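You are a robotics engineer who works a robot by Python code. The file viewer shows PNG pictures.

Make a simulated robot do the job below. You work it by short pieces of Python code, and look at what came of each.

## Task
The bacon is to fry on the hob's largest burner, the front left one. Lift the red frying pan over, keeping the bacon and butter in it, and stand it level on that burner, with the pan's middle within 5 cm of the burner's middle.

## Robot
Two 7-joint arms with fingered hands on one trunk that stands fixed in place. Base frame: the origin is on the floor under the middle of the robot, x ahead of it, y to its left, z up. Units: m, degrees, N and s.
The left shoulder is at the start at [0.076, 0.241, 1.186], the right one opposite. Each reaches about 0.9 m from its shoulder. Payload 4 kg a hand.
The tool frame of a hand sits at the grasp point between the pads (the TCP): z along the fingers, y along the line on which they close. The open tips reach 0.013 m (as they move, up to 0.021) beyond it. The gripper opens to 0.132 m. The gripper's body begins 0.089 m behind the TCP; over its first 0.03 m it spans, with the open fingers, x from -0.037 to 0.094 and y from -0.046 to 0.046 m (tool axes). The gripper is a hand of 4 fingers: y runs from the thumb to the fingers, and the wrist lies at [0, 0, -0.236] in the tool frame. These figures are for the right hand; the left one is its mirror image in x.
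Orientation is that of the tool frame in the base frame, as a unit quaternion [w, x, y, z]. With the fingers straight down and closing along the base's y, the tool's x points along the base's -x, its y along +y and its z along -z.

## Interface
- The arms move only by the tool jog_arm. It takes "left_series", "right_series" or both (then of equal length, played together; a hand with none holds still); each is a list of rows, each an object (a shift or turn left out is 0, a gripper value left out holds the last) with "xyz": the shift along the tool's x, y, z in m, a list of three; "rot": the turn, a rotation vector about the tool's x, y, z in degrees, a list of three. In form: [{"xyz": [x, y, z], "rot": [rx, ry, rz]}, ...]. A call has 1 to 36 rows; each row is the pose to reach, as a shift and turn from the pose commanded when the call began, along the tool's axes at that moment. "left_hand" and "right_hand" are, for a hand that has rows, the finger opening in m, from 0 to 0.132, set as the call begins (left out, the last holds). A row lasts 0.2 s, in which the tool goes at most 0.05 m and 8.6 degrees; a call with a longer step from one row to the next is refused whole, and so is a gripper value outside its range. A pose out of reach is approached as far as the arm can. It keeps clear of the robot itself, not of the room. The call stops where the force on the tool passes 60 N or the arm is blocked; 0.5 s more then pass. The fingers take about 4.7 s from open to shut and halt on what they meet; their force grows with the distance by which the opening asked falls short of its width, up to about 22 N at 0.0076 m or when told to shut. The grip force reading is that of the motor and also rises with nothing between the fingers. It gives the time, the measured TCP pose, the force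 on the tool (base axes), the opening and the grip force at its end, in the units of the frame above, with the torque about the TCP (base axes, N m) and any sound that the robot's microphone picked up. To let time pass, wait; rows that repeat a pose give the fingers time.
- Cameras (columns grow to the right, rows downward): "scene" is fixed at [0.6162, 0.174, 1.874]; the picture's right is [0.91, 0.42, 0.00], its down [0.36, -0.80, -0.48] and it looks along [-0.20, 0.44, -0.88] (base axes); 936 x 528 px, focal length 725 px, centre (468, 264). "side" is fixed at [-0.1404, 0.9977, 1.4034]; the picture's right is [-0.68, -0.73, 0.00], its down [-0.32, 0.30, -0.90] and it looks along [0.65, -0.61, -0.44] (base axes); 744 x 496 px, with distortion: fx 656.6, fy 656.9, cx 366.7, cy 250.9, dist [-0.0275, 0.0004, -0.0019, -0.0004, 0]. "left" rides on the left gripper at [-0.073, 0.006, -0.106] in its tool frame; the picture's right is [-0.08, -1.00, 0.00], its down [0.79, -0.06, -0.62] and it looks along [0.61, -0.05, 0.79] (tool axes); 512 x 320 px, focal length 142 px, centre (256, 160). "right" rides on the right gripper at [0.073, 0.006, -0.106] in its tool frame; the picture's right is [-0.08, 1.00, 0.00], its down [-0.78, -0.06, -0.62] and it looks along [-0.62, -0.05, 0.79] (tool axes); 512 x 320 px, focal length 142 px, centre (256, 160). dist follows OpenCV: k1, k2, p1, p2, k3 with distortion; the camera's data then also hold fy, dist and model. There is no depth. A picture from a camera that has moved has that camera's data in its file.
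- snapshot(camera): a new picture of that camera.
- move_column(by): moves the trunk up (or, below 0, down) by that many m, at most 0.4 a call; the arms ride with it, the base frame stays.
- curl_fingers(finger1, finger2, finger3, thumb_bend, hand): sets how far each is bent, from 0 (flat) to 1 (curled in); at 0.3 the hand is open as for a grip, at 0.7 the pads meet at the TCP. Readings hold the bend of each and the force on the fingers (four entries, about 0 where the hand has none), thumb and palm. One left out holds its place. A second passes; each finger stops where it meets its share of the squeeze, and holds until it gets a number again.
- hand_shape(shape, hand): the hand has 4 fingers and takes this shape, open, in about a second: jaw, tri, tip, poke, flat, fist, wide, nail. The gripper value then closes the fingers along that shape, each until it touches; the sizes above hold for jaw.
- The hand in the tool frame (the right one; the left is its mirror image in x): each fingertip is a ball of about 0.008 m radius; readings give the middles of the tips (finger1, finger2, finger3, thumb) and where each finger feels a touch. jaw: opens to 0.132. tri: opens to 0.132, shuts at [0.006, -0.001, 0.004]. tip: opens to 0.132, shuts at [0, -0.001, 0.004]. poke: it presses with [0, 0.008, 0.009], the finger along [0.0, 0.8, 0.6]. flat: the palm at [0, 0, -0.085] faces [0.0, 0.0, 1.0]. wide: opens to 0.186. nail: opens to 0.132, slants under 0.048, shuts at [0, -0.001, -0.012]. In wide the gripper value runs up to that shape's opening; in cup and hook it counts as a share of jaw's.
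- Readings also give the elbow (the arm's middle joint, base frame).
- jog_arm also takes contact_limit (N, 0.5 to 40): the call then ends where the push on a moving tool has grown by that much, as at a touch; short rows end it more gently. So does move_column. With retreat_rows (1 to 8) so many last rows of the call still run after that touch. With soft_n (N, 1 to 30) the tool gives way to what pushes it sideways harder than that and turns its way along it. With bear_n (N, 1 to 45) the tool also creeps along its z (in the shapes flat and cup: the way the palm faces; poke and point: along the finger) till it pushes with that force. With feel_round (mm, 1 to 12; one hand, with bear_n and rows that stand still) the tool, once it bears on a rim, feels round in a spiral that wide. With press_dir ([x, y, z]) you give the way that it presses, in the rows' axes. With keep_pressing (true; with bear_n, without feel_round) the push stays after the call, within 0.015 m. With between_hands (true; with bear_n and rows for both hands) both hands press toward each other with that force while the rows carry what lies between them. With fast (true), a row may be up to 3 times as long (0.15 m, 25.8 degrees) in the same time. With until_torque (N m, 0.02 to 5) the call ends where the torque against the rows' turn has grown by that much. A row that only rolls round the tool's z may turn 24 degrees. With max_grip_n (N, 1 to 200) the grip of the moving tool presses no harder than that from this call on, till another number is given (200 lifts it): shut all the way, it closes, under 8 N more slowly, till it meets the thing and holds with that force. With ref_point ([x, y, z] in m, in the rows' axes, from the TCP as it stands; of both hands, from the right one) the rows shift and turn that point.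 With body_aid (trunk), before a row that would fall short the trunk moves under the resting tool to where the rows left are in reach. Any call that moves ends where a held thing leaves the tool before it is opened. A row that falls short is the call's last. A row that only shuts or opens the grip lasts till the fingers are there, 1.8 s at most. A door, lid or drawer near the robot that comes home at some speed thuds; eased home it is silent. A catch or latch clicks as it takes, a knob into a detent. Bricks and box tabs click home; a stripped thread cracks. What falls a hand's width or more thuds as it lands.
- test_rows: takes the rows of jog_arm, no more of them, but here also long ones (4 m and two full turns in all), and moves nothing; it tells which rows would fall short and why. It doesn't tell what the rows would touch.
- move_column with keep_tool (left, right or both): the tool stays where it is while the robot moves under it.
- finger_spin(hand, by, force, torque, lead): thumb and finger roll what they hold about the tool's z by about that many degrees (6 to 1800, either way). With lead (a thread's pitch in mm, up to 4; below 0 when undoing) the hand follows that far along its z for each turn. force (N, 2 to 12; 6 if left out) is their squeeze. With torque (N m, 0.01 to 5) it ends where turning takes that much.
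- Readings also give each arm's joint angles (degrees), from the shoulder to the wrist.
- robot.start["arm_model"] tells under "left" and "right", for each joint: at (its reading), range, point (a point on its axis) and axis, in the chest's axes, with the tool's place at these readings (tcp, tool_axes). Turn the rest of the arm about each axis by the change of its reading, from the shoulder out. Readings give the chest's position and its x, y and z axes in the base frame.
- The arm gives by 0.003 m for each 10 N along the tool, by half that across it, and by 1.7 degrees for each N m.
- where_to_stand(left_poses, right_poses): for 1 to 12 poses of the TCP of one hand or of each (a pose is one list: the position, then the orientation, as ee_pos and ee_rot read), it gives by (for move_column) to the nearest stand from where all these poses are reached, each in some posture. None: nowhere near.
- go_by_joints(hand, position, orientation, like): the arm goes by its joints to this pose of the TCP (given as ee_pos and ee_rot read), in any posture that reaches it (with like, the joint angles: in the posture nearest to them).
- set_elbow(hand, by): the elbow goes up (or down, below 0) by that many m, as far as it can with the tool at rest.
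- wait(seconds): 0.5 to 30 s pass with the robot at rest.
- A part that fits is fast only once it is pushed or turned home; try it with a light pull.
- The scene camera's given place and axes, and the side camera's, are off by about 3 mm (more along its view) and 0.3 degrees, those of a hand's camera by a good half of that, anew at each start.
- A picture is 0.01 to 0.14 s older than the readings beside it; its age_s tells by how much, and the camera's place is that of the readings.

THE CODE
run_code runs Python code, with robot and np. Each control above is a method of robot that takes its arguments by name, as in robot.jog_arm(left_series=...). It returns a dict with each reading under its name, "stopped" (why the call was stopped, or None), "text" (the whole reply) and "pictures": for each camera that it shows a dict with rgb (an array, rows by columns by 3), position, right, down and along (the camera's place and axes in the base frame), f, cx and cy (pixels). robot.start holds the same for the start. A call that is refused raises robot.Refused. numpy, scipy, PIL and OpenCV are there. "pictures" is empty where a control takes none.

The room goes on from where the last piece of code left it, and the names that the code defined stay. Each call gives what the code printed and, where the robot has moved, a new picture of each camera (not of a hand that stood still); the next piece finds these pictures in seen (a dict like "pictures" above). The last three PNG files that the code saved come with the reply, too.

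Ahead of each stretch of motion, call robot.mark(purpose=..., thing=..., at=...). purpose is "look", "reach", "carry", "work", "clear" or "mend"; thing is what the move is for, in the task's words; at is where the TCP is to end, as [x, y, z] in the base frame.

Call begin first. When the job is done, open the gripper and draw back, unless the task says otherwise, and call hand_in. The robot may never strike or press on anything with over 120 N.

Request:
begin()

```text
The code runs in /workdir/runs/start0.
time_s: 0.0
left_ee_pos: [0.3127, 0.4537, 1.2147]
left_ee_rot: [0.0, 0.0, 1.0, 0.0]
left_force: [-0.3, 0.5, 0.3]
left_moment: [0.03, 0.04, 0.02]
left_grip_width: 0.132
left_finger_force: 0.0
left_shape: jaw
left_bend: [0.3, 0.3, 0.3, 0.3]
left_finger forces: [0.0, 0.0, 0.1, 0.1, 0.0, 0.0]
left_fingertips: [[-0.022, 0.0738, 0.0053], [-0.0002, 0.0744, 0.0052], [0.0236, 0.0739, 0.0048], [-0.0006, -0.0768, 0.004]]
left_joint angles: [169.6, -16.6, -62.3, 113.2, 22.7, -75.0, 22.6]
left_elbow: [0.1799, 0.1698, 1.5035]
right_ee_pos: [0.4532, 0.0793, 1.1781]
right_ee_rot: [0.0, -0.001, 1.0, 0.0]
right_force: [-0.2, 0.6, -0.5]
right_moment: [0.02, 0.01, -0.02]
right_grip_width: 0.1318
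right_finger_force: 0.1
right_shape: jaw
right_bend: [0.3, 0.3, 0.3, 0.3]
right_finger forces: [0.0, 0.0, 0.0, 0.0, 0.0, 0.0]
right_fingertips: [[0.023, 0.074, 0.0052], [-0.0002, 0.074, 0.0048], [-0.0228, 0.0734, 0.0051], [0.0006, -0.0752, 0.0037]]
right_joint angles: [153.0, -6.4, 54.7, 79.8, -23.4, -76.4, -32.7]
right_elbow: [0.2731, -0.1786, 1.4597]
trunk travel left (down, up): [-0.199, 0.152]
chest position: [0.0562, -0.0006, 1.187]
chest axes: [[0.9951, 0.0004, -0.099], [-0.0004, 1.0, 0.0], [0.099, 0.0, 0.9951]]
at 0 s; pictures: scene, right, left, side
```

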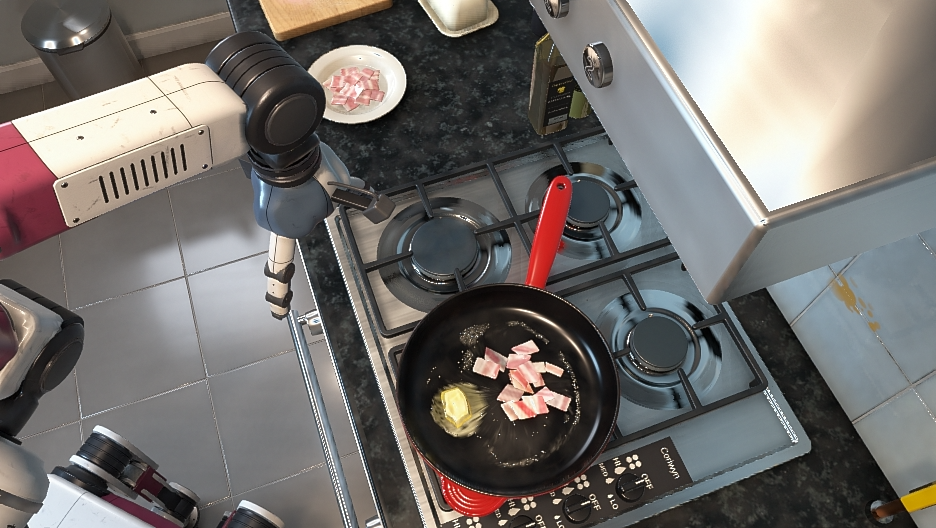

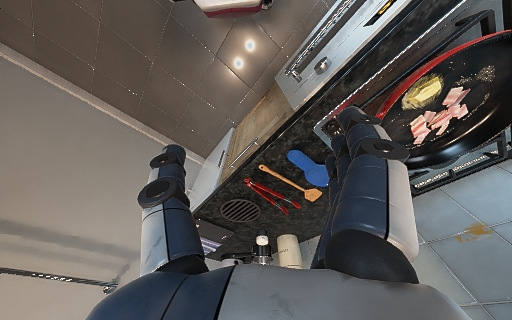

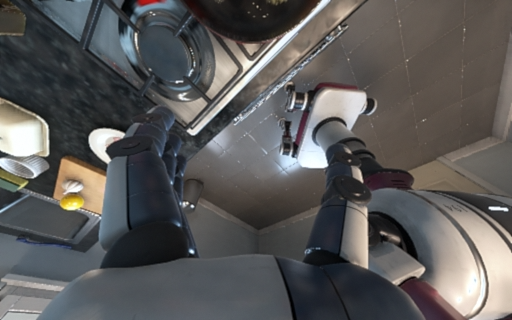

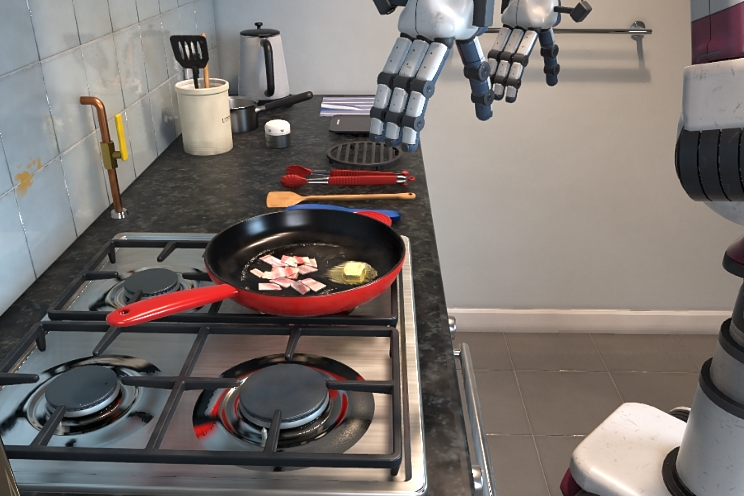

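```python
from PIL import Image
import json
S=robot.start
print(S.keys())
for k,p in S['pictures'].items():
    print(k,{a:(b if a!='rgb' else b.shape) for a,b in p.items()})
print(json.dumps(S['arm_model'],default=str))
def up(cam,box,sc,name,pics=None):
    pics=pics or S['pictures']
    im=Image.fromarray(np.array(pics[cam]['rgb'],dtype=np.uint8)).crop(box)
    im.resize((im.width*sc,im.height*sc),Image.BICUBIC).save(name)
up('scene',(320,130,720,528),3,'a.png')
up('side',(0,190,460,496),3,'b.png')
```

```text
dict_keys(['stopped', 'text', 'time_s', 'left_ee_pos', 'left_ee_rot', 'left_force', 'left_moment', 'left_grip_width', 'left_finger_force', 'left_shape', 'left_bend', 'left_finger forces', 'left_fingertips', 'left_joint angles', 'left_elbow', 'right_ee_pos', 'right_ee_rot', 'right_force', 'right_moment', 'right_grip_width', 'right_finger_force', 'right_shape', 'right_bend', 'right_finger forces', 'right_fingertips', 'right_joint angles', 'right_elbow', 'trunk travel left (down, up)', 'chest position', 'chest axes', 'pictures', 'arm_model'])
scene {'position': array([0.6162, 0.174 , 1.874 ]), 'right': array([0.9098, 0.4151, 0.    ]), 'down': array([ 0.3643, -0.7984, -0.4795]), 'along': array([-0.199 ,  0.4362, -0.8776]), 'f': 725.3, 'cx': 468.0, 'cy': 264.0, 'age_s': 0.036, 'rgb': (528, 936, 3)}
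right {'position': array([0.3802, 0.085 , 1.2832]), 'right': array([ 0.0748,  0.9972, -0.0015]), 'down': array([ 0.784 , -0.0579,  0.618 ]), 'along': array([ 0.6162, -0.0475, -0.7862]), 'f': 141.6, 'cx': 256.0, 'cy': 160.0, 'age_s': 0.046, 'rgb': (320, 512, 3)}
left {'position': array([0.3857, 0.4609, 1.3198]), 'right': array([ 0.0777, -0.9969,  0.0019]), 'down': array([-0.7845, -0.06  ,  0.6171]), 'along': array([-0.6151, -0.0494, -0.7868]), 'f': 141.6, 'cx': 256.0, 'cy': 160.0, 'age_s': 0.044, 'rgb': (320, 512, 3)}
side {'position': array([-0.1404,  0.9977,  1.4034]), 'right': array([-0.684 , -0.7295,  0.    ]), 'down': array([-0.3231,  0.303 , -0.8966]), 'along': array([ 0.654 , -0.6133, -0.4429]), 'f': 656.6, 'cx': 366.7, 'cy': 250.9, 'fy': 656.9, 'dist': array([-0.0275,  0.0004, -0.0019, -0.0004,  0.    ]), 'model': 'radial', 'age_s': 0.04, 'rgb': (496, 744, 3)}
{"left": {"at": [169.6, -16.56, -62.29, 113.19, 22.71, -75.02, 22.56], "range": [[-66.0, 170.0], [-23.0, 147.0], [-147.0, 147.0], [2.0, 144.0], [-164.0, 164.0], [-115.0, 115.0], [-172.0, 172.0]], "point": [[0.02, 0.1702, 0.0], [0.02, 0.2412, 0.0], [0.0378, 0.2118, 0.0971], [0.0947, 0.1691, 0.3285], [0.1455, 0.2618, 0.3345], [0.2304, 0.454, 0.2871], [0.2359, 0.454, 0.2324]], "axis": [[0.0, -1.0, 0.0], [-0.9836, 0.0, 0.1806], [-0.1731, 0.2851, -0.9427], [-0.8468, 0.4457, 0.2903], [-0.3941, -0.8923, 0.2203], [0.919, -0.3833, 0.0917], [-0.0993, -0.0001, 0.9951]], "slides": [false, false, false, false, false, false, false], "tcp": [0.2539, 0.454, 0.0519], "tool_axes": [[-0.9951, -0.0003, -0.0993], [-0.0003, 1.0, 0.0001], [0.0993, 0.0001, -0.9951]]}, "right": {"at": [153.03, -6.39, 54.69, 79.82, -23.43, -76.43, -32.75], "range": [[-66.0, 170.0], [-23.0, 147.0], [-147.0, 147.0], [2.0, 144.0], [-164.0, 164.0], [-115.0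, 115.0], [-172.0, 172.0]], "point": [[0.02, -0.1702, 0.0], [0.02, -0.2412, 0.0], [0.0664, -0.2297, 0.0912], [0.1891, -0.1783, 0.2935], [0.2554, -0.0964, 0.3035], [0.3731, 0.0798, 0.2645], [0.3786, 0.0798, 0.2098]], "axis": [[0.0, -1.0, 0.0], [0.8912, 0.0, -0.4536], [0.4508, 0.1113, 0.8857], [-0.7565, 0.5744, 0.3128], [0.5461, 0.8179, -0.1812], [0.8372, -0.5405, 0.0836], [0.0995, 0.0001, -0.995]], "slides": [false, false, false, false, false, false, false], "tcp": [0.3966, 0.0798, 0.0293], "tool_axes": [[-0.995, -0.0005, -0.0995], [-0.0005, 1.0, 0.0], [0.0995, 0.0001, -0.995]]}}
at 0 s; pictures: a.png, b.png
```

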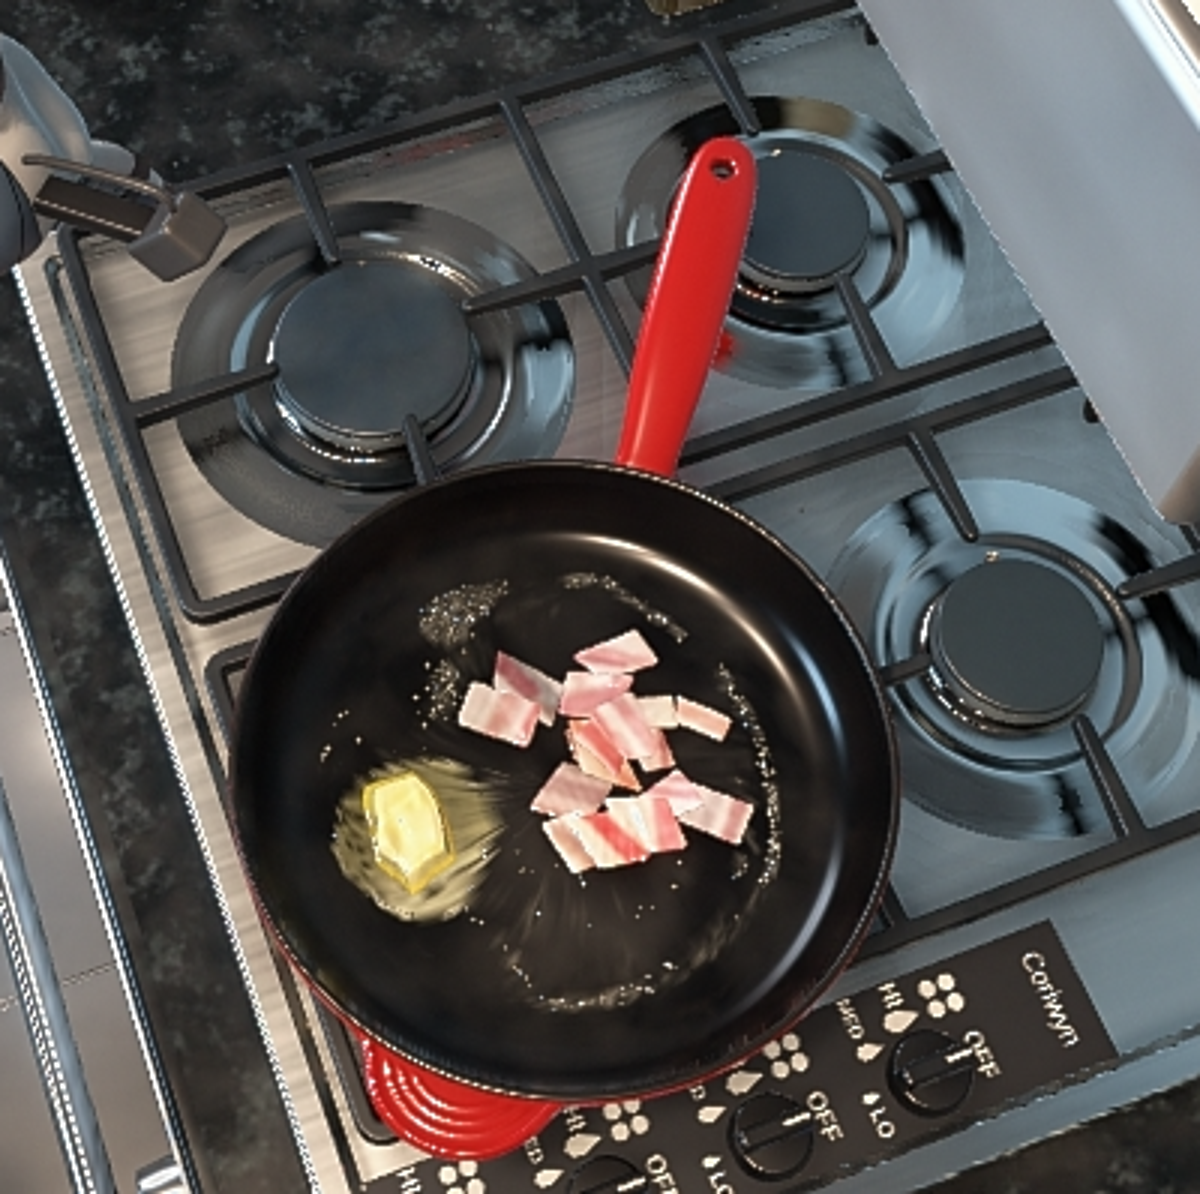

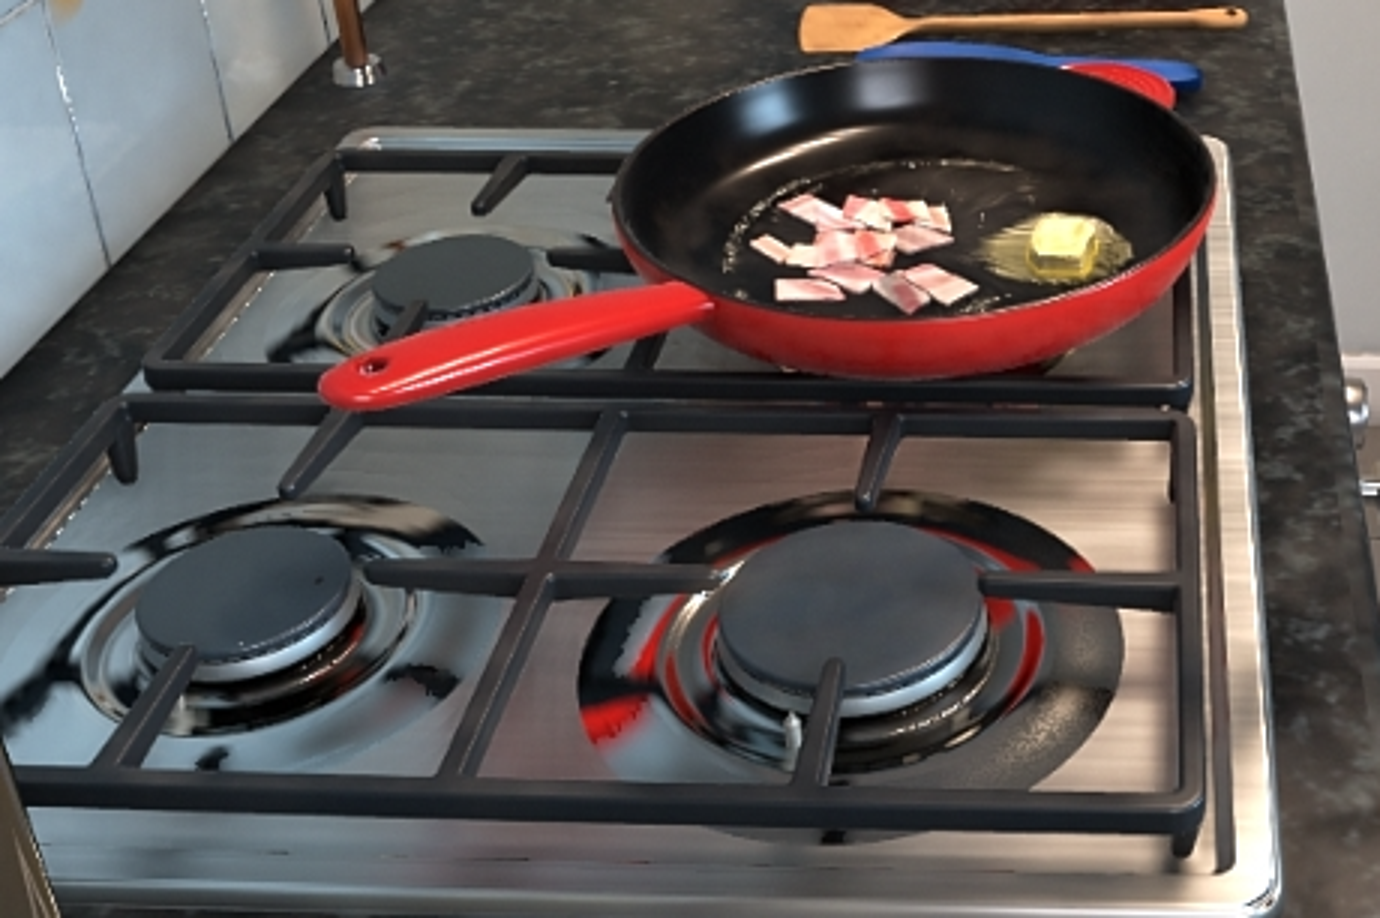

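```python
import cv2
from scipy.spatial.transform import Rotation as R
from scipy.optimize import least_squares
P0=S['pictures']
def ray(p,u,v):
    if 'dist' in p:
        K=np.array([[p['f'],0,p['cx']],[0,p.get('fy',p['f']),p['cy']],[0,0,1]])
        x,y=cv2.undistortPoints(np.array([[[u,v]]],float),K,np.array(p['dist'],float))[0,0]
    else:
        x,y=(u-p['cx'])/p['f'],(v-p['cy'])/p['f']
    d=x*np.array(p['right'])+y*np.array(p['down'])+np.array(p['along'])
    return np.array(p['position']),d/np.linalg.norm(d)
def proj(p,X):
    X=np.atleast_2d(X)-np.array(p['position'])
    c=np.stack([X@p['right'],X@p['down'],X@p['along']],1)
    if 'dist' in p:
        K=np.array([[p['f'],0,p['cx']],[0,p.get('fy',p['f']),p['cy']],[0,0,1]])
        return cv2.projectPoints(c,np.zeros(3),np.zeros(3),K,np.array(p['dist'],float))[0][:,0]
    return np.stack([p['cx']+p['f']*c[:,0]/c[:,2],p['cy']+p['f']*c[:,1]/c[:,2]],1)
def tri(*rays):
    A=np.zeros((3,3));b=np.zeros(3)
    for o,d in rays:
        M=np.eye(3)-np.outer(d,d);A+=M;b+=M@o
    X=np.linalg.solve(A,b)
    return X,[float(np.linalg.norm(np.cross(X-o,d))) for o,d in rays]
def onz(r,z):
    o,d=r;return o+d*(z-o[2])/d[2]
sc=lambda x,y:ray(P0['scene'],320+(x+.5)/3-.5,130+(y+.5)/3-.5)
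sd=lambda x,y:ray(P0['side'],(x+.5)/3-.5,190+(y+.5)/3-.5)
np.set_printoptions(precision=4,suppress=True,linewidth=160)
for n,a,b in [('hole',(722,168),(371,366)),('FL cap',(373,347),(850,607)),('BL cap',(800,214),(244,591)),('BR cap',(1018,636),(454,272)),
  ('butter',(405,825),(1064,234)),('FL prong front',(275,372),(980,580)),('FL prong back',(468,305),(722,575)),('FL prong left',(332,260),(833,662)),('FL prong right',(411,418),(866,502)),
  ('cross',(583,272),(545,568)),('handle root',(647,468),(697,292))]:
    print(n,*tri(sc(*a),sd(*b)))
```

```text
hole [0.4912 0.7697 1.0229] [0.0027163591431428337, 0.0027163591431423892]
FL cap [0.3573 0.6585 0.9306] [0.0018609276552164103, 0.001860927655216504]
BL cap [0.5241 0.8234 0.9297] [0.0017026625533027766, 0.0017026625533029358]
BR cap [0.6994 0.6448 0.9311] [0.004124737256229869, 0.00412473725623011]
butter [0.4821 0.4339 0.9612] [0.003355359735862707, 0.0033553597358628945]
FL prong front [0.3237 0.6206 0.9422] [0.0031215170799952898, 0.003121517079995272]
FL prong back [0.3929 0.6925 0.9436] [0.0005847441692161761, 0.0005847441692162099]
FL prong left [0.3212 0.6901 0.9441] [0.003303614027936203, 0.003303614027936083]
FL prong right [0.3941 0.6233 0.9427] [0.0010707164467990589, 0.0010707164467989986]
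cross [0.4392 0.7374 0.9434] [0.0037684495279613254, 0.003768449527961222]
handle root [0.5134 0.6215 0.9889] [9.80215679493287e-05, 9.802156794933908e-05]
at 0 s; pictures: none, as the robot has not moved
```

```python
from PIL import ImageDraw
rim_sc=[(560,461),(700,492),(800,562),(872,668),(899,790),(880,900),(800,1018),(700,1080),(580,1099),(480,1087),(380,1040),(290,953),(243,860),(232,770),(252,660),(330,547),(430,486)]
rim_sd=[(612,200),(640,145),(720,97),(820,68),(920,58),(1040,66),(1130,92),(1195,135),(1216,180),(1195,228),(1130,272),(1040,302),(920,320),(820,316),(740,302),(670,275),(628,240)]
def res(q):
    r=[]
    for f,pts in((sc,rim_sc),(sd,rim_sd)):
        for p in pts:
            X=onz(f(*p),q[2]);r.append(np.hypot(X[0]-q[0],X[1]-q[1])-q[3])
    return r
o=least_squares(res,[.53,.48,.99,.14]);print(o.x,np.round(o.fun,4))
panc=o.x.copy()
for f,pts in((sc,rim_sc),(sd,rim_sd)):
    o=least_squares(lambda q:[np.hypot(*(onz(f(*p),panc[2])[:2]-q[:2]))-q[2] for p in pts],[.53,.48,.14]);print(o.x,np.std(o.fun))
up('scene',(490,160,610,310),8,'a.png')
up('side',(95,260,265,345),8,'b.png')
up('scene',(480,0,936,330),3,'c.png')
```

```text
[0.5357 0.4801 0.9912 0.1415] [-0.0012 -0.0026 -0.004  -0.0043 -0.0031 -0.0018 -0.0002  0.0009  0.0002  0.0014  0.0017  0.0025  0.0034  0.0026  0.0027  0.0016 -0.0003  0.0043  0.0038
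  0.002   0.0016  0.0001 -0.0016 -0.0035 -0.0034 -0.0018 -0.0015 -0.0024 -0.0028 -0.0007 -0.0005  0.001   0.0025  0.0032]
[0.5335 0.4777 0.1412] 0.0006042539523353263
[0.538  0.4825 0.1414] 0.0008365707209400189
at 0 s; pictures: a.png, b.png, c.png
```

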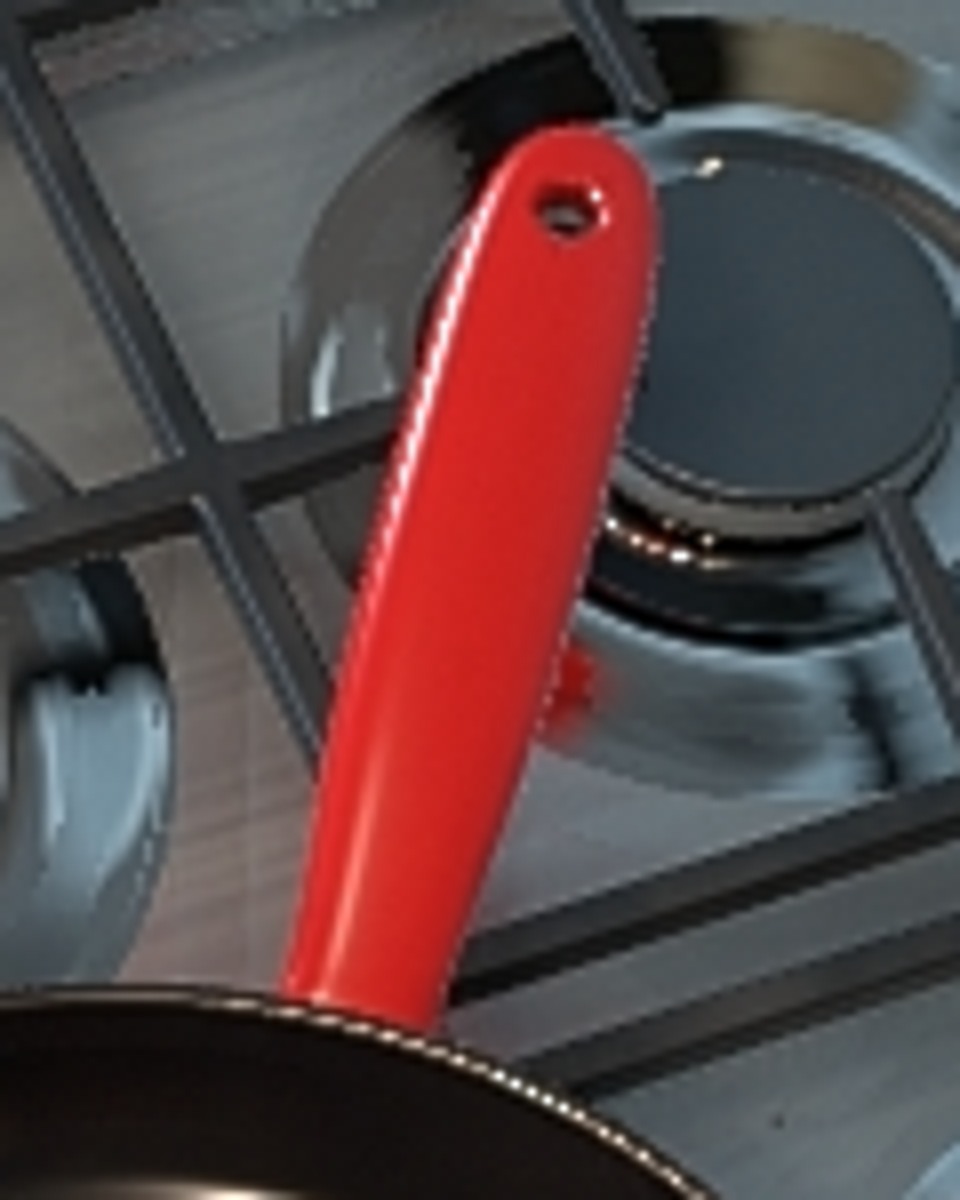

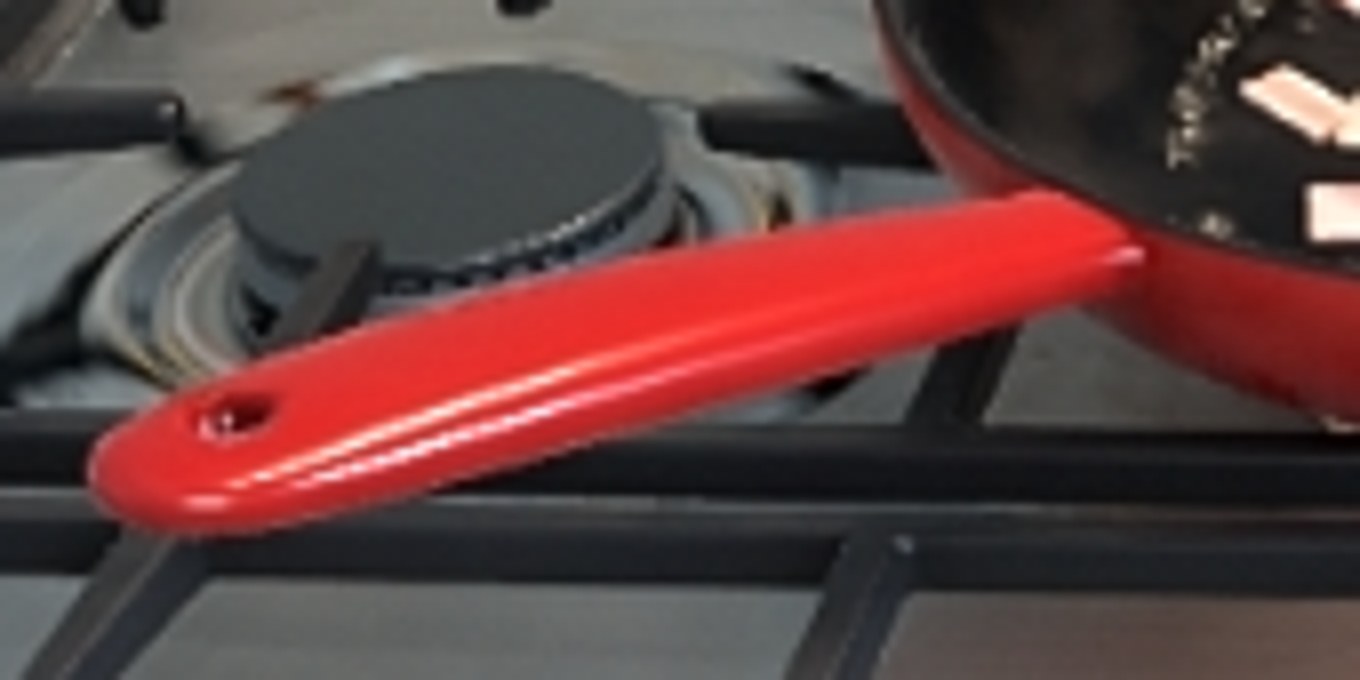

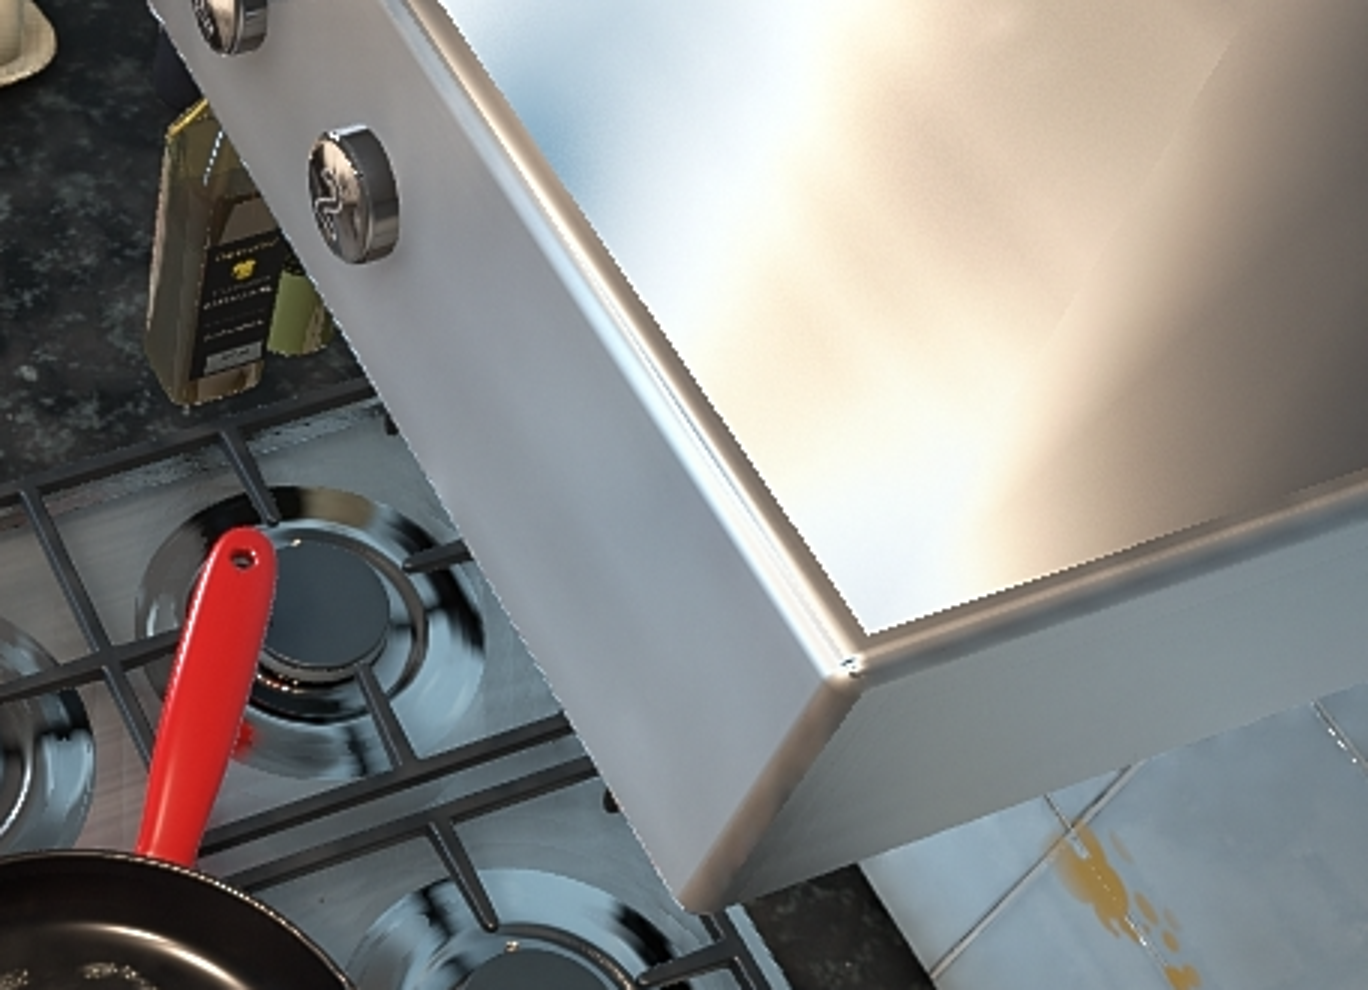

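```python
up('side',(350,0,610,170),5,'a.png')
up('scene',(220,120,410,340),5,'b.png')
up('left',(0,0,512,320),3,'c.png')
for z in (1.5,1.55,1.6,1.65): print(z,onz(ray(P0['scene'],712,303),z),onz(ray(P0['scene'],530,2),z))
print('hob corners',onz(ray(P0['scene'],810,449),.905),onz(ray(P0['scene'],322,208),.905))
print('bottle',onz(ray(P0['scene'],541,135),.9),onz(ray(P0['scene'],566,129),.9),onz(ray(P0['scene'],529,116),.9))
print('plate',onz(ray(P0['scene'],355,84),.92))
print('wall',onz(ray(P0['scene'],767,288),.9),onz(ray(P0['scene'],890,485),.9))
C=panc[:2]; hd=np.array([0.4912,0.7697])-C; ang=np.degrees(np.arctan2(hd[1],hd[0])); print(ang)
def wq(Rm):
    q=R.from_matrix(Rm).as_quat();return [float(q[3]),float(q[0]),float(q[1]),float(q[2])]
def qR(q): return R.from_quat([q[1],q[2],q[3],q[0]]).as_matrix()
def gpose(c,a,r,z,pitch,roll=0,flip=False):
    h=np.array([np.cos(np.radians(a)),np.sin(np.radians(a)),0]);u=np.array([0,0,1.])
    zt=-u*np.cos(np.radians(pitch))-h*np.sin(np.radians(pitch))
    xt=h*np.cos(np.radians(pitch))-u*np.sin(np.radians(pitch))
    if flip: xt=-xt
    Rm=np.stack([xt,np.cross(zt,xt),zt],1)
    Rm=R.from_rotvec(h*np.radians(roll)).as_matrix()@Rm
    return np.array([c[0],c[1],z])+r*h,Rm
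for pitch in (0,20,30,40,50):
  for roll in (0,-20,-40):
    p,Rm=gpose(C,ang,.17,.985,pitch,roll)
    r=robot.where_to_stand(left_poses=[[float(x) for x in p]+wq(Rm)])
    print(pitch,roll,p-.236*Rm[:,2],r['text'])
```

```text
1.5 [0.6686 0.3946 1.5   ] [0.482  0.5776 1.5   ]
1.55 [0.6616 0.3651 1.55  ] [0.4999 0.5236 1.55  ]
1.6 [0.6546 0.3356 1.6   ] [0.5179 0.4697 1.6   ]
1.65 [0.6476 0.3061 1.65  ] [0.5358 0.4157 1.65  ]
hob corners [0.9291 0.589  0.905 ] [0.1433 0.6516 0.905 ]
bottle [0.4045 0.9361 0.9   ] [0.4384 0.9658 0.9   ] [0.3704 0.966  0.9   ]
plate [0.074  0.8904 0.92  ]
wall [0.8213 0.8073 0.9   ] [1.0361 0.5873 0.9   ]
98.72960253737804
0 0 [0.5099 0.6481 1.221 ] by: -0.1
0 -20 [0.4301 0.6359 1.2068] by: 0.0
0 -40 [0.3599 0.6251 1.1658] by: 0.0
20 0 [0.4976 0.7279 1.2068] by: -0.1
20 -20 [0.4227 0.7164 1.1934] by: -0.1
20 -40 [0.3567 0.7063 1.1549] by: -0.1
30 0 [0.492  0.7647 1.1894] by: None
30 -20 [0.4229 0.7541 1.1771] by: -0.1
30 -40 [0.3621 0.7448 1.1416] by: -0.1
40 0 [0.4868 0.798  1.1658] by: None
40 -20 [0.4257 0.7887 1.1549] by: -0.1
40 -40 [0.372  0.7804 1.1235] by: -0.1
50 0 [0.4824 0.8268 1.1367] by: None
50 -20 [0.4311 0.8189 1.1275] by: None
50 -40 [0.3861 0.812  1.1012] by: -0.1
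at 0 s; pictures: scene, side, a.png, b.png, c.png
```

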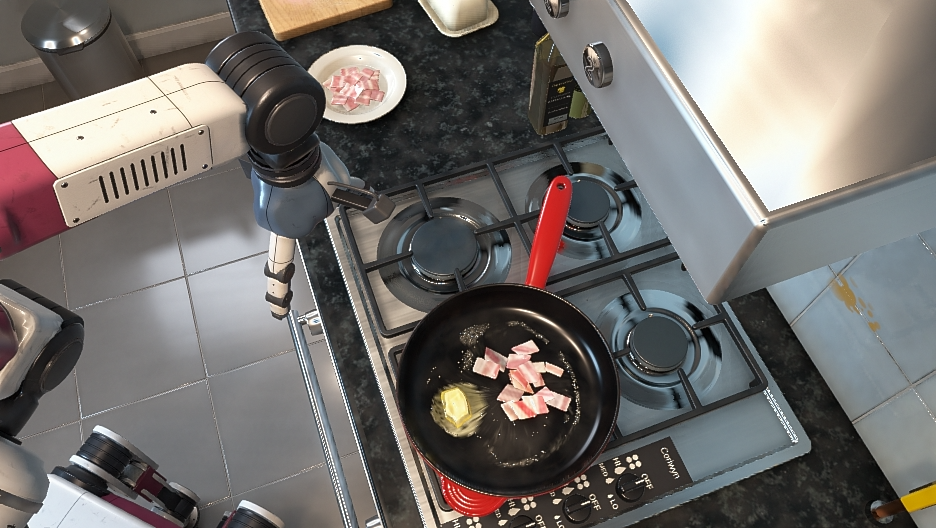

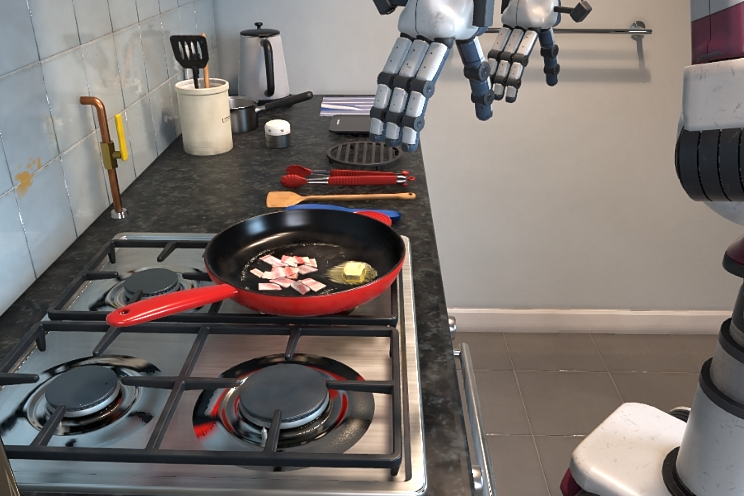

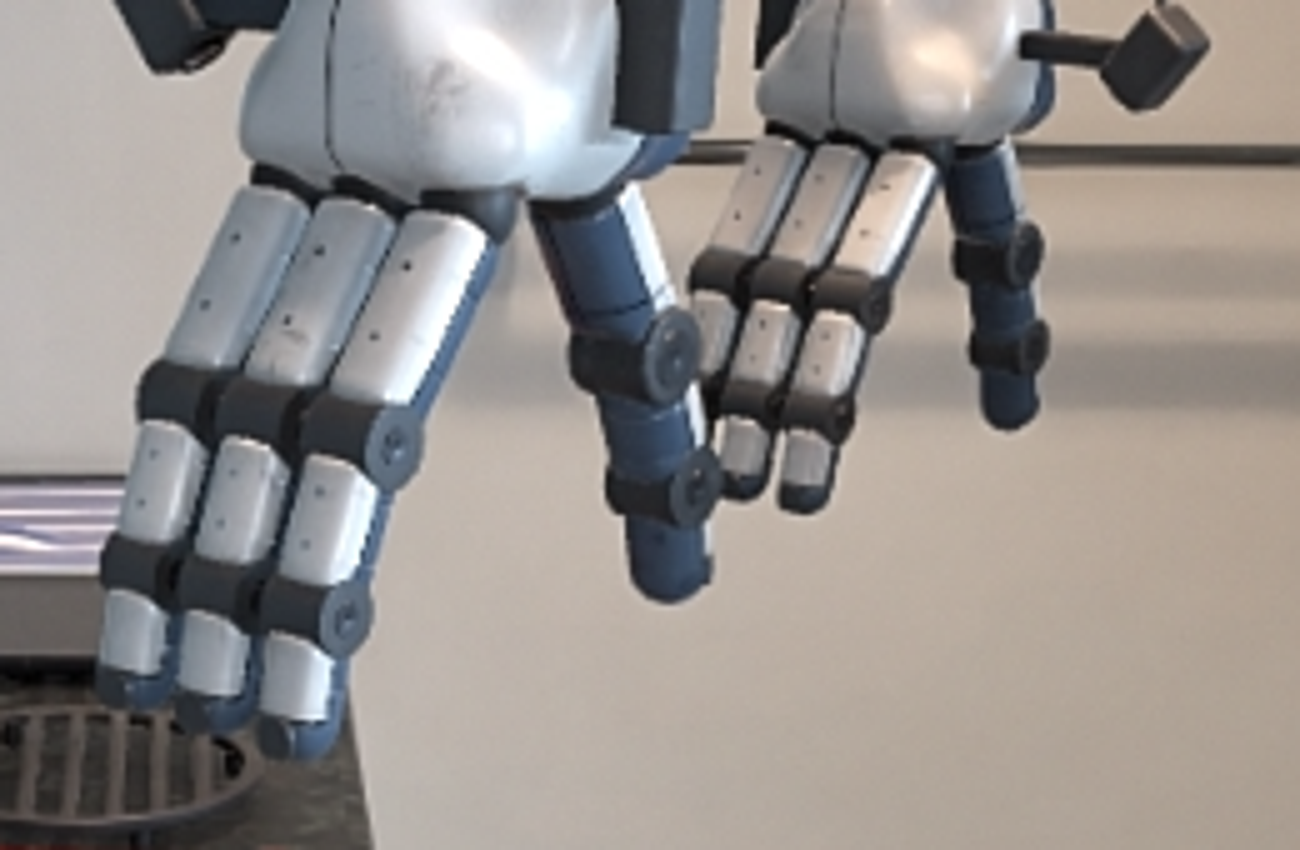

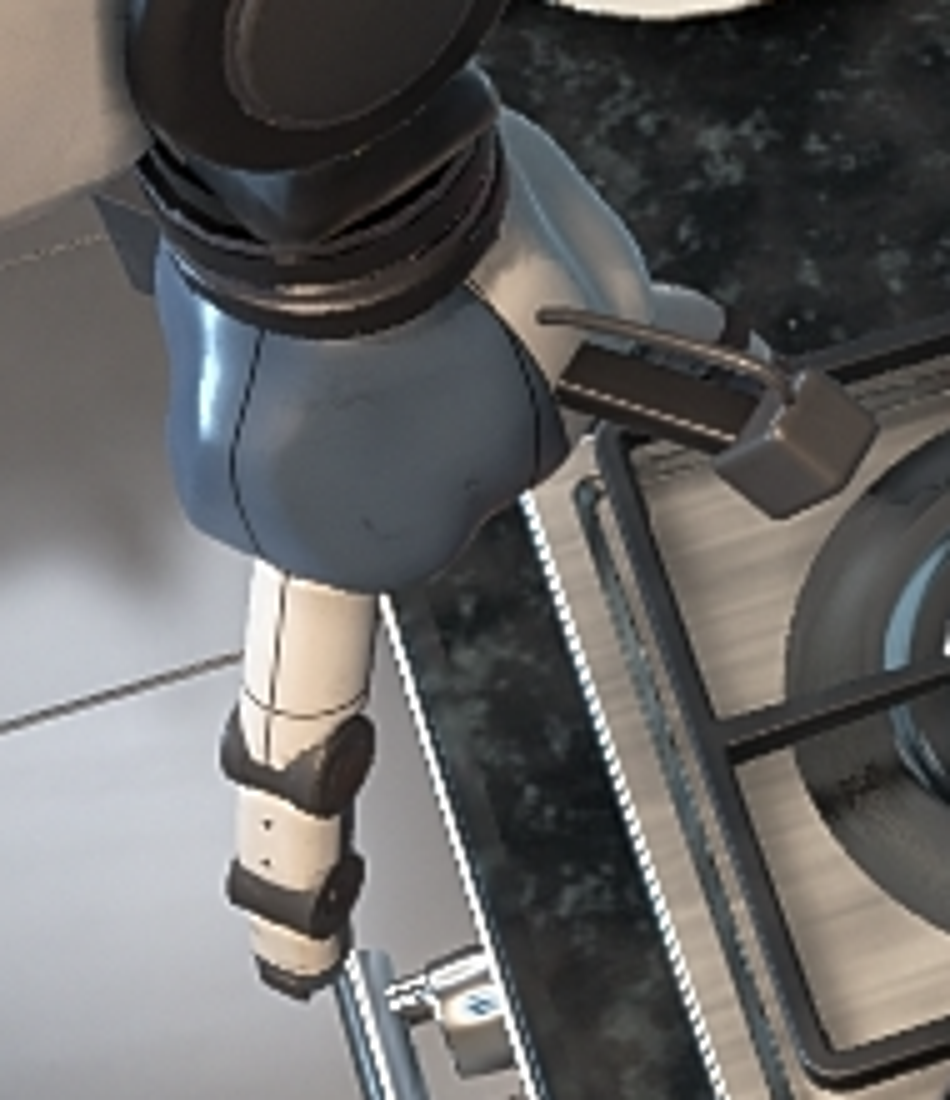

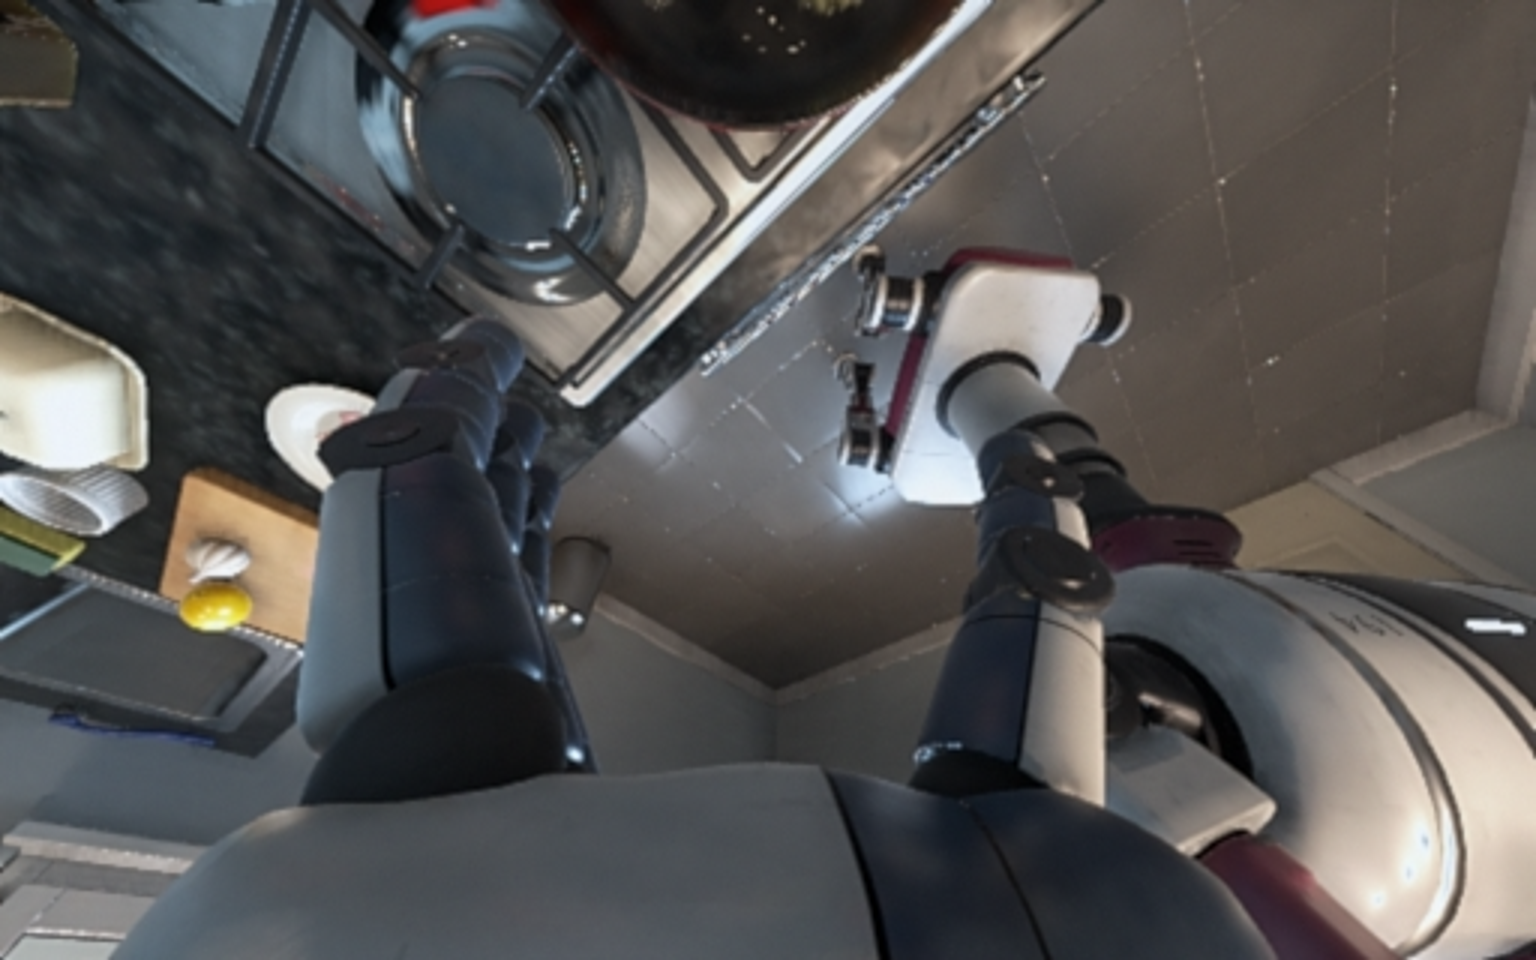

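```python
Lp=np.array(S['left_ee_pos']);LR=qR(S['left_ee_rot'])
def onx(r,x):
    o,d=r;return o+d*(x-o[0])/d[0]
s5=lambda x,y:ray(P0['side'],350+(x+.5)/5-.5,(y+.5)/5-.5)
for n,px,xt in [('mcp',(510,200),.033),('pip',(393,443),.033),('dip',(346,620),.032),('tip',(300,728),.023),('t1',(676,353),.011),('t2',(696,487),.010),('ttip',(668,563),0)]:
    print(n,LR.T@(onx(s5(*px),Lp[0]-xt)-Lp))
for t in S['left_fingertips']:
    X=Lp+LR@np.array(t); print((proj(P0['side'],X)+.5-[350,0])*5-.5,(proj(P0['scene'],X)+.5-[220,120])*5-.5,(proj(P0['left'],X)+.5)*3-.5)
Rp=np.array(S['right_ee_pos']);RR=qR(S['right_ee_rot'])
for t in S['right_fingertips']:
    X=Rp+RR@np.array(t); print((proj(P0['side'],X)+.5-[350,0])*5-.5)
l3=lambda x,y:ray(P0['left'],(x+.5)/3-.5,(y+.5)/3-.5)
for n,px,xt in [('pip',(388,437),-.033),('dip',(440,353),-.032),('t1',(1057,565),-.011),('t2',(1043,472),-.010),('mcp',(425,790),-.033)]:
    print(n,LR.T@(onx(l3(*px),Lp[0]-xt)-Lp))
print('cap by left cam',onz(l3(492,158),.9305), tri(l3(492,158),sc(373,347),sd(850,607)))
# handle silhouette
s8=lambda x,y:ray(P0['scene'],490+(x+.5)/8-.5,160+(y+.5)/8-.5)
d8=lambda x,y:ray(P0['side'],95+(x+.5)/8-.5,260+(y+.5)/8-.5)
h=np.array([np.cos(np.radians(ang)),np.sin(np.radians(ang)),0]);w=np.array([h[1],-h[0],0]);C3=np.array([C[0],C[1],0])
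def onplane(r,p,n):
    o,d=r;return o+d*((p-o)@n)/(d@n)
sl=np.radians(12.5);n=np.array([0,0,1.])*np.cos(sl)-h*np.sin(sl);pp=C3+.143*h+[0,0,.985]
for px in [(283,995),(320,780),(360,590),(400,420),(445,280),(490,180),(570,122),(655,200),(640,350),(600,520),(545,700),(480,880),(437,1025)]:
    X=onplane(s8(*px),pp,n)-C3;print('sc',px,np.array([X@h,X@w,X[2]]))
for px in [(1030,190),(900,208),(760,235),(600,270),(450,305),(300,345),(180,390),(88,465),(200,536),(350,508),(500,465),(700,412),(900,355),(1050,308)]:
    r_=d8(*px);X=onplane(r_,C3,w)-C3;print('sd',px,np.array([X@h,X@w,X[2]]),np.array([r_[1]@h,r_[1]@w,r_[1][2]]))
```

```text
mcp [ 0.033   0.0385 -0.092 ]
pip [ 0.033   0.0694 -0.0503]
dip [ 0.032   0.0799 -0.0176]
tip [0.023  0.0824 0.0055]
t1 [ 0.011  -0.0469 -0.0489]
t2 [ 0.01   -0.0594 -0.0176]
ttip [ 0.     -0.0647  0.0025]
[[171.9079 671.3009]] [[742.1269 419.852 ]] [[508.2056 362.3134]]
[[244.664 693.472]] [[655.9494 383.0735]] [[527.6625 431.3579]]
[[331.8102 716.2385]] [[560.1614 346.5733]] [[547.9267 492.8015]]
[[697.9349 559.883 ]] [[292.5499 948.8033]] [[1015.0166  463.6704]]
[[830.2902 485.2176]]
[[767.7006 471.048 ]]
[[709.4448 459.5722]]
[[1035.5575  399.3837]]
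pip [-0.033   0.0636 -0.0486]
dip [-0.032   0.0764 -0.0141]
t1 [-0.011  -0.0565 -0.0478]
t2 [-0.01   -0.0722 -0.0133]
mcp [-0.033   0.0301 -0.0942]
cap by left cam [0.3643 0.661  0.9305] (array([0.36  , 0.6589, 0.9307]), [0.004628322937116876, 0.00428890742557239, 0.0008601928088273507])
sc (283, 995) [ 0.1438 -0.0151  0.9852]
sc (320, 780) [ 0.1819 -0.0184  0.9936]
sc (360, 590) [ 0.2167 -0.0201  1.0013]
sc (400, 420) [ 0.2485 -0.0209  1.0084]
sc (445, 280) [ 0.2756 -0.0195  1.0144]
sc (490, 180) [ 0.2957 -0.0163  1.0189]
sc (570, 122) [ 0.3097 -0.0051  1.022 ]
sc (655, 200) [0.299  0.013  1.0196]
sc (640, 350) [0.2711 0.017  1.0134]
sc (600, 520) [0.2391 0.0175 1.0063]
sc (545, 700) [0.2052 0.0159 0.9988]
sc (480, 880) [0.1715 0.0127 0.9913]
sc (437, 1025) [0.1452 0.0116 0.9855]
sd (1030, 190) [0.156  0.     0.9997] [-0.5398  0.6946 -0.4755]
sd (900, 208) [ 0.181  -0.      1.0075] [-0.5208  0.7088 -0.4758]
sd (760, 235) [ 0.2068 -0.      1.0142] [-0.4996  0.723  -0.4772]
sd (600, 270) [ 0.2348 -0.      1.0208] [-0.475   0.7382 -0.4789]
sd (450, 305) [ 0.2597 -0.      1.0264] [-0.4519  0.7516 -0.4805]
sd (300, 345) [ 0.2835 -0.      1.0309] [-0.4284  0.7639 -0.4826]
sd (180, 390) [ 0.3021 -0.      1.0325] [-0.4089  0.7725 -0.4859]
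sd (88, 465) [ 0.3171 -0.      1.0278] [-0.3912  0.7763 -0.4944]
sd (200, 536) [ 0.3034 -0.      1.0097] [-0.4015  0.7617 -0.5086]
sd (350, 508) [ 0.2806 -0.      1.0028] [-0.4239  0.7492 -0.509 ]
sd (500, 465) [ 0.2561 -0.      0.9979] [-0.4475  0.7369 -0.5067]
sd (700, 412) [ 0.2216 -0.      0.9903] [-0.4788  0.719  -0.5037]
sd (900, 355) [ 0.1844 -0.      0.9828] [-0.5103  0.7001 -0.4994]
sd (1050, 308) [ 0.1546 -0.      0.9776] [-0.5342  0.6853 -0.4949]
at 0 s; pictures: none, as the robot has not moved
```

```python
C=np.array([0.5335,0.4777]);ang=98.6
B=np.array([0.357,0.657])
SL=12.5
def hframe(a):
    h=np.array([np.cos(np.radians(a)),np.sin(np.radians(a)),0]);u=np.array([0,0,1.]);w=np.array([h[1],-h[0],0])
    s=np.radians(SL);return h,w,h*np.cos(s)+u*np.sin(s),u*np.cos(s)-h*np.sin(s)
def grasp(c,a,th,yaw=0,roll=0,r=.175,below=.012,flip=False,dz=0):
    h,w,t,n=hframe(a)
    pc=np.array([c[0],c[1],.985+dz+(r-.143)*np.tan(np.radians(SL))])+r*h
    T=np.radians(th)
    xt=t*np.cos(T)-n*np.sin(T);zt=-n*np.cos(T)-t*np.sin(T)
    if flip: xt=-xt
    Rm=np.stack([xt,np.cross(zt,xt),zt],1)
    Q=R.from_rotvec(-t*np.radians(roll)).as_matrix()@R.from_rotvec(n*np.radians(yaw)).as_matrix()
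    Rm=Q@Rm
    p=pc-below*(Q@n)-.005*Rm[:,2]
    return p,Rm
def pl(p,Rm): return [float(x) for x in p]+wq(Rm)
for th in (45,50,54,58):
  for yaw,roll in ((0,0),(10,0),(15,0),(20,0),(25,0),(15,10),(20,10)):
    p,Rm=grasp(C,ang,th,yaw,roll)
    r=robot.where_to_stand(left_poses=[pl(p,Rm)])
    print(th,yaw,roll,p,p-.236*Rm[:,2],r['text'])
Rf=np.array([[0,0,1.],[0,1,0],[-1,0,0]])
for x in (.9,.95,.98,1.0,1.02,1.04,1.06,1.08,1.1,1.13,1.16):
    print(x,robot.where_to_stand(left_poses=[pl([x,.241,1.12],Rf)])['text'])
```

```text
45 0 0 [0.5065 0.656  0.9846] [0.4876 0.7813 1.1836] by: None
45 10 0 [0.5059 0.6558 0.9846] [0.4587 0.7744 1.1831] by: None
45 15 0 [0.5057 0.6557 0.9846] [0.4448 0.7691 1.1824] by: -0.1
45 20 0 [0.5054 0.6556 0.9845] [0.4315 0.7627 1.1814] by: -0.1
45 25 0 [0.5051 0.6554 0.9845] [0.4187 0.7552 1.1802] by: -0.1
45 15 10 [0.5071 0.6559 0.9845] [0.418  0.7673 1.1726] by: -0.1
45 20 10 [0.5068 0.6558 0.9845] [0.4047 0.7614 1.1692] by: -0.1
50 0 0 [0.5065 0.6563 0.9843] [0.485  0.7984 1.1716] by: None
50 10 0 [0.5058 0.6562 0.9843] [0.4537 0.7909 1.171 ] by: None
50 15 0 [0.5055 0.656  0.9843] [0.4387 0.7851 1.1702] by: -0.1
50 20 0 [0.5052 0.6559 0.9843] [0.4242 0.7782 1.1692] by: -0.1
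50 25 0 [0.5049 0.6557 0.9843] [0.4104 0.77   1.1678] by: -0.1
50 15 10 [0.507  0.6563 0.9843] [0.4145 0.7838 1.16  ] by: -0.1
50 20 10 [0.5068 0.6561 0.9842] [0.4002 0.7774 1.1563] by: -0.1
54 0 0 [0.5064 0.6566 0.9841] [0.4831 0.8112 1.1609] by: None
54 10 0 [0.5058 0.6564 0.9841] [0.45   0.8033 1.1602] by: None
54 15 0 [0.5054 0.6563 0.9841] [0.4341 0.7972 1.1594] by: None
54 20 0 [0.5051 0.6561 0.9841] [0.4188 0.7899 1.1583] by: -0.1
54 25 0 [0.5048 0.656  0.984 ] [0.4043 0.7812 1.1569] by: -0.1
54 15 10 [0.507  0.6565 0.9841] [0.4123 0.7963 1.149 ] by: -0.1
54 20 10 [0.5067 0.6564 0.984 ] [0.3971 0.7896 1.1451] by: -0.1
58 0 0 [0.5064 0.6568 0.9839] [0.4812 0.8233 1.1493] by: None
58 10 0 [0.5057 0.6567 0.9839] [0.4466 0.815  1.1486] by: None
58 15 0 [0.5053 0.6565 0.9839] [0.43   0.8086 1.1478] by: None
58 20 0 [0.505  0.6564 0.9838] [0.4139 0.8009 1.1466] by: -0.1
58 25 0 [0.5047 0.6562 0.9838] [0.3986 0.7919 1.1452] by: -0.1
58 15 10 [0.507  0.6568 0.9838] [0.4105 0.8081 1.1371] by: None
58 20 10 [0.5066 0.6566 0.9837] [0.3947 0.801  1.1331] by: -0.1
0.9 by: -0.1
0.95 by: -0.1
0.98 by: -0.1
1.0 by: -0.1
1.02 by: None
1.04 by: None
1.06 by: None
1.08 by: None
1.1 by: None
1.13 by: None
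1.16 by: None
at 0 s; pictures: scene, side
```

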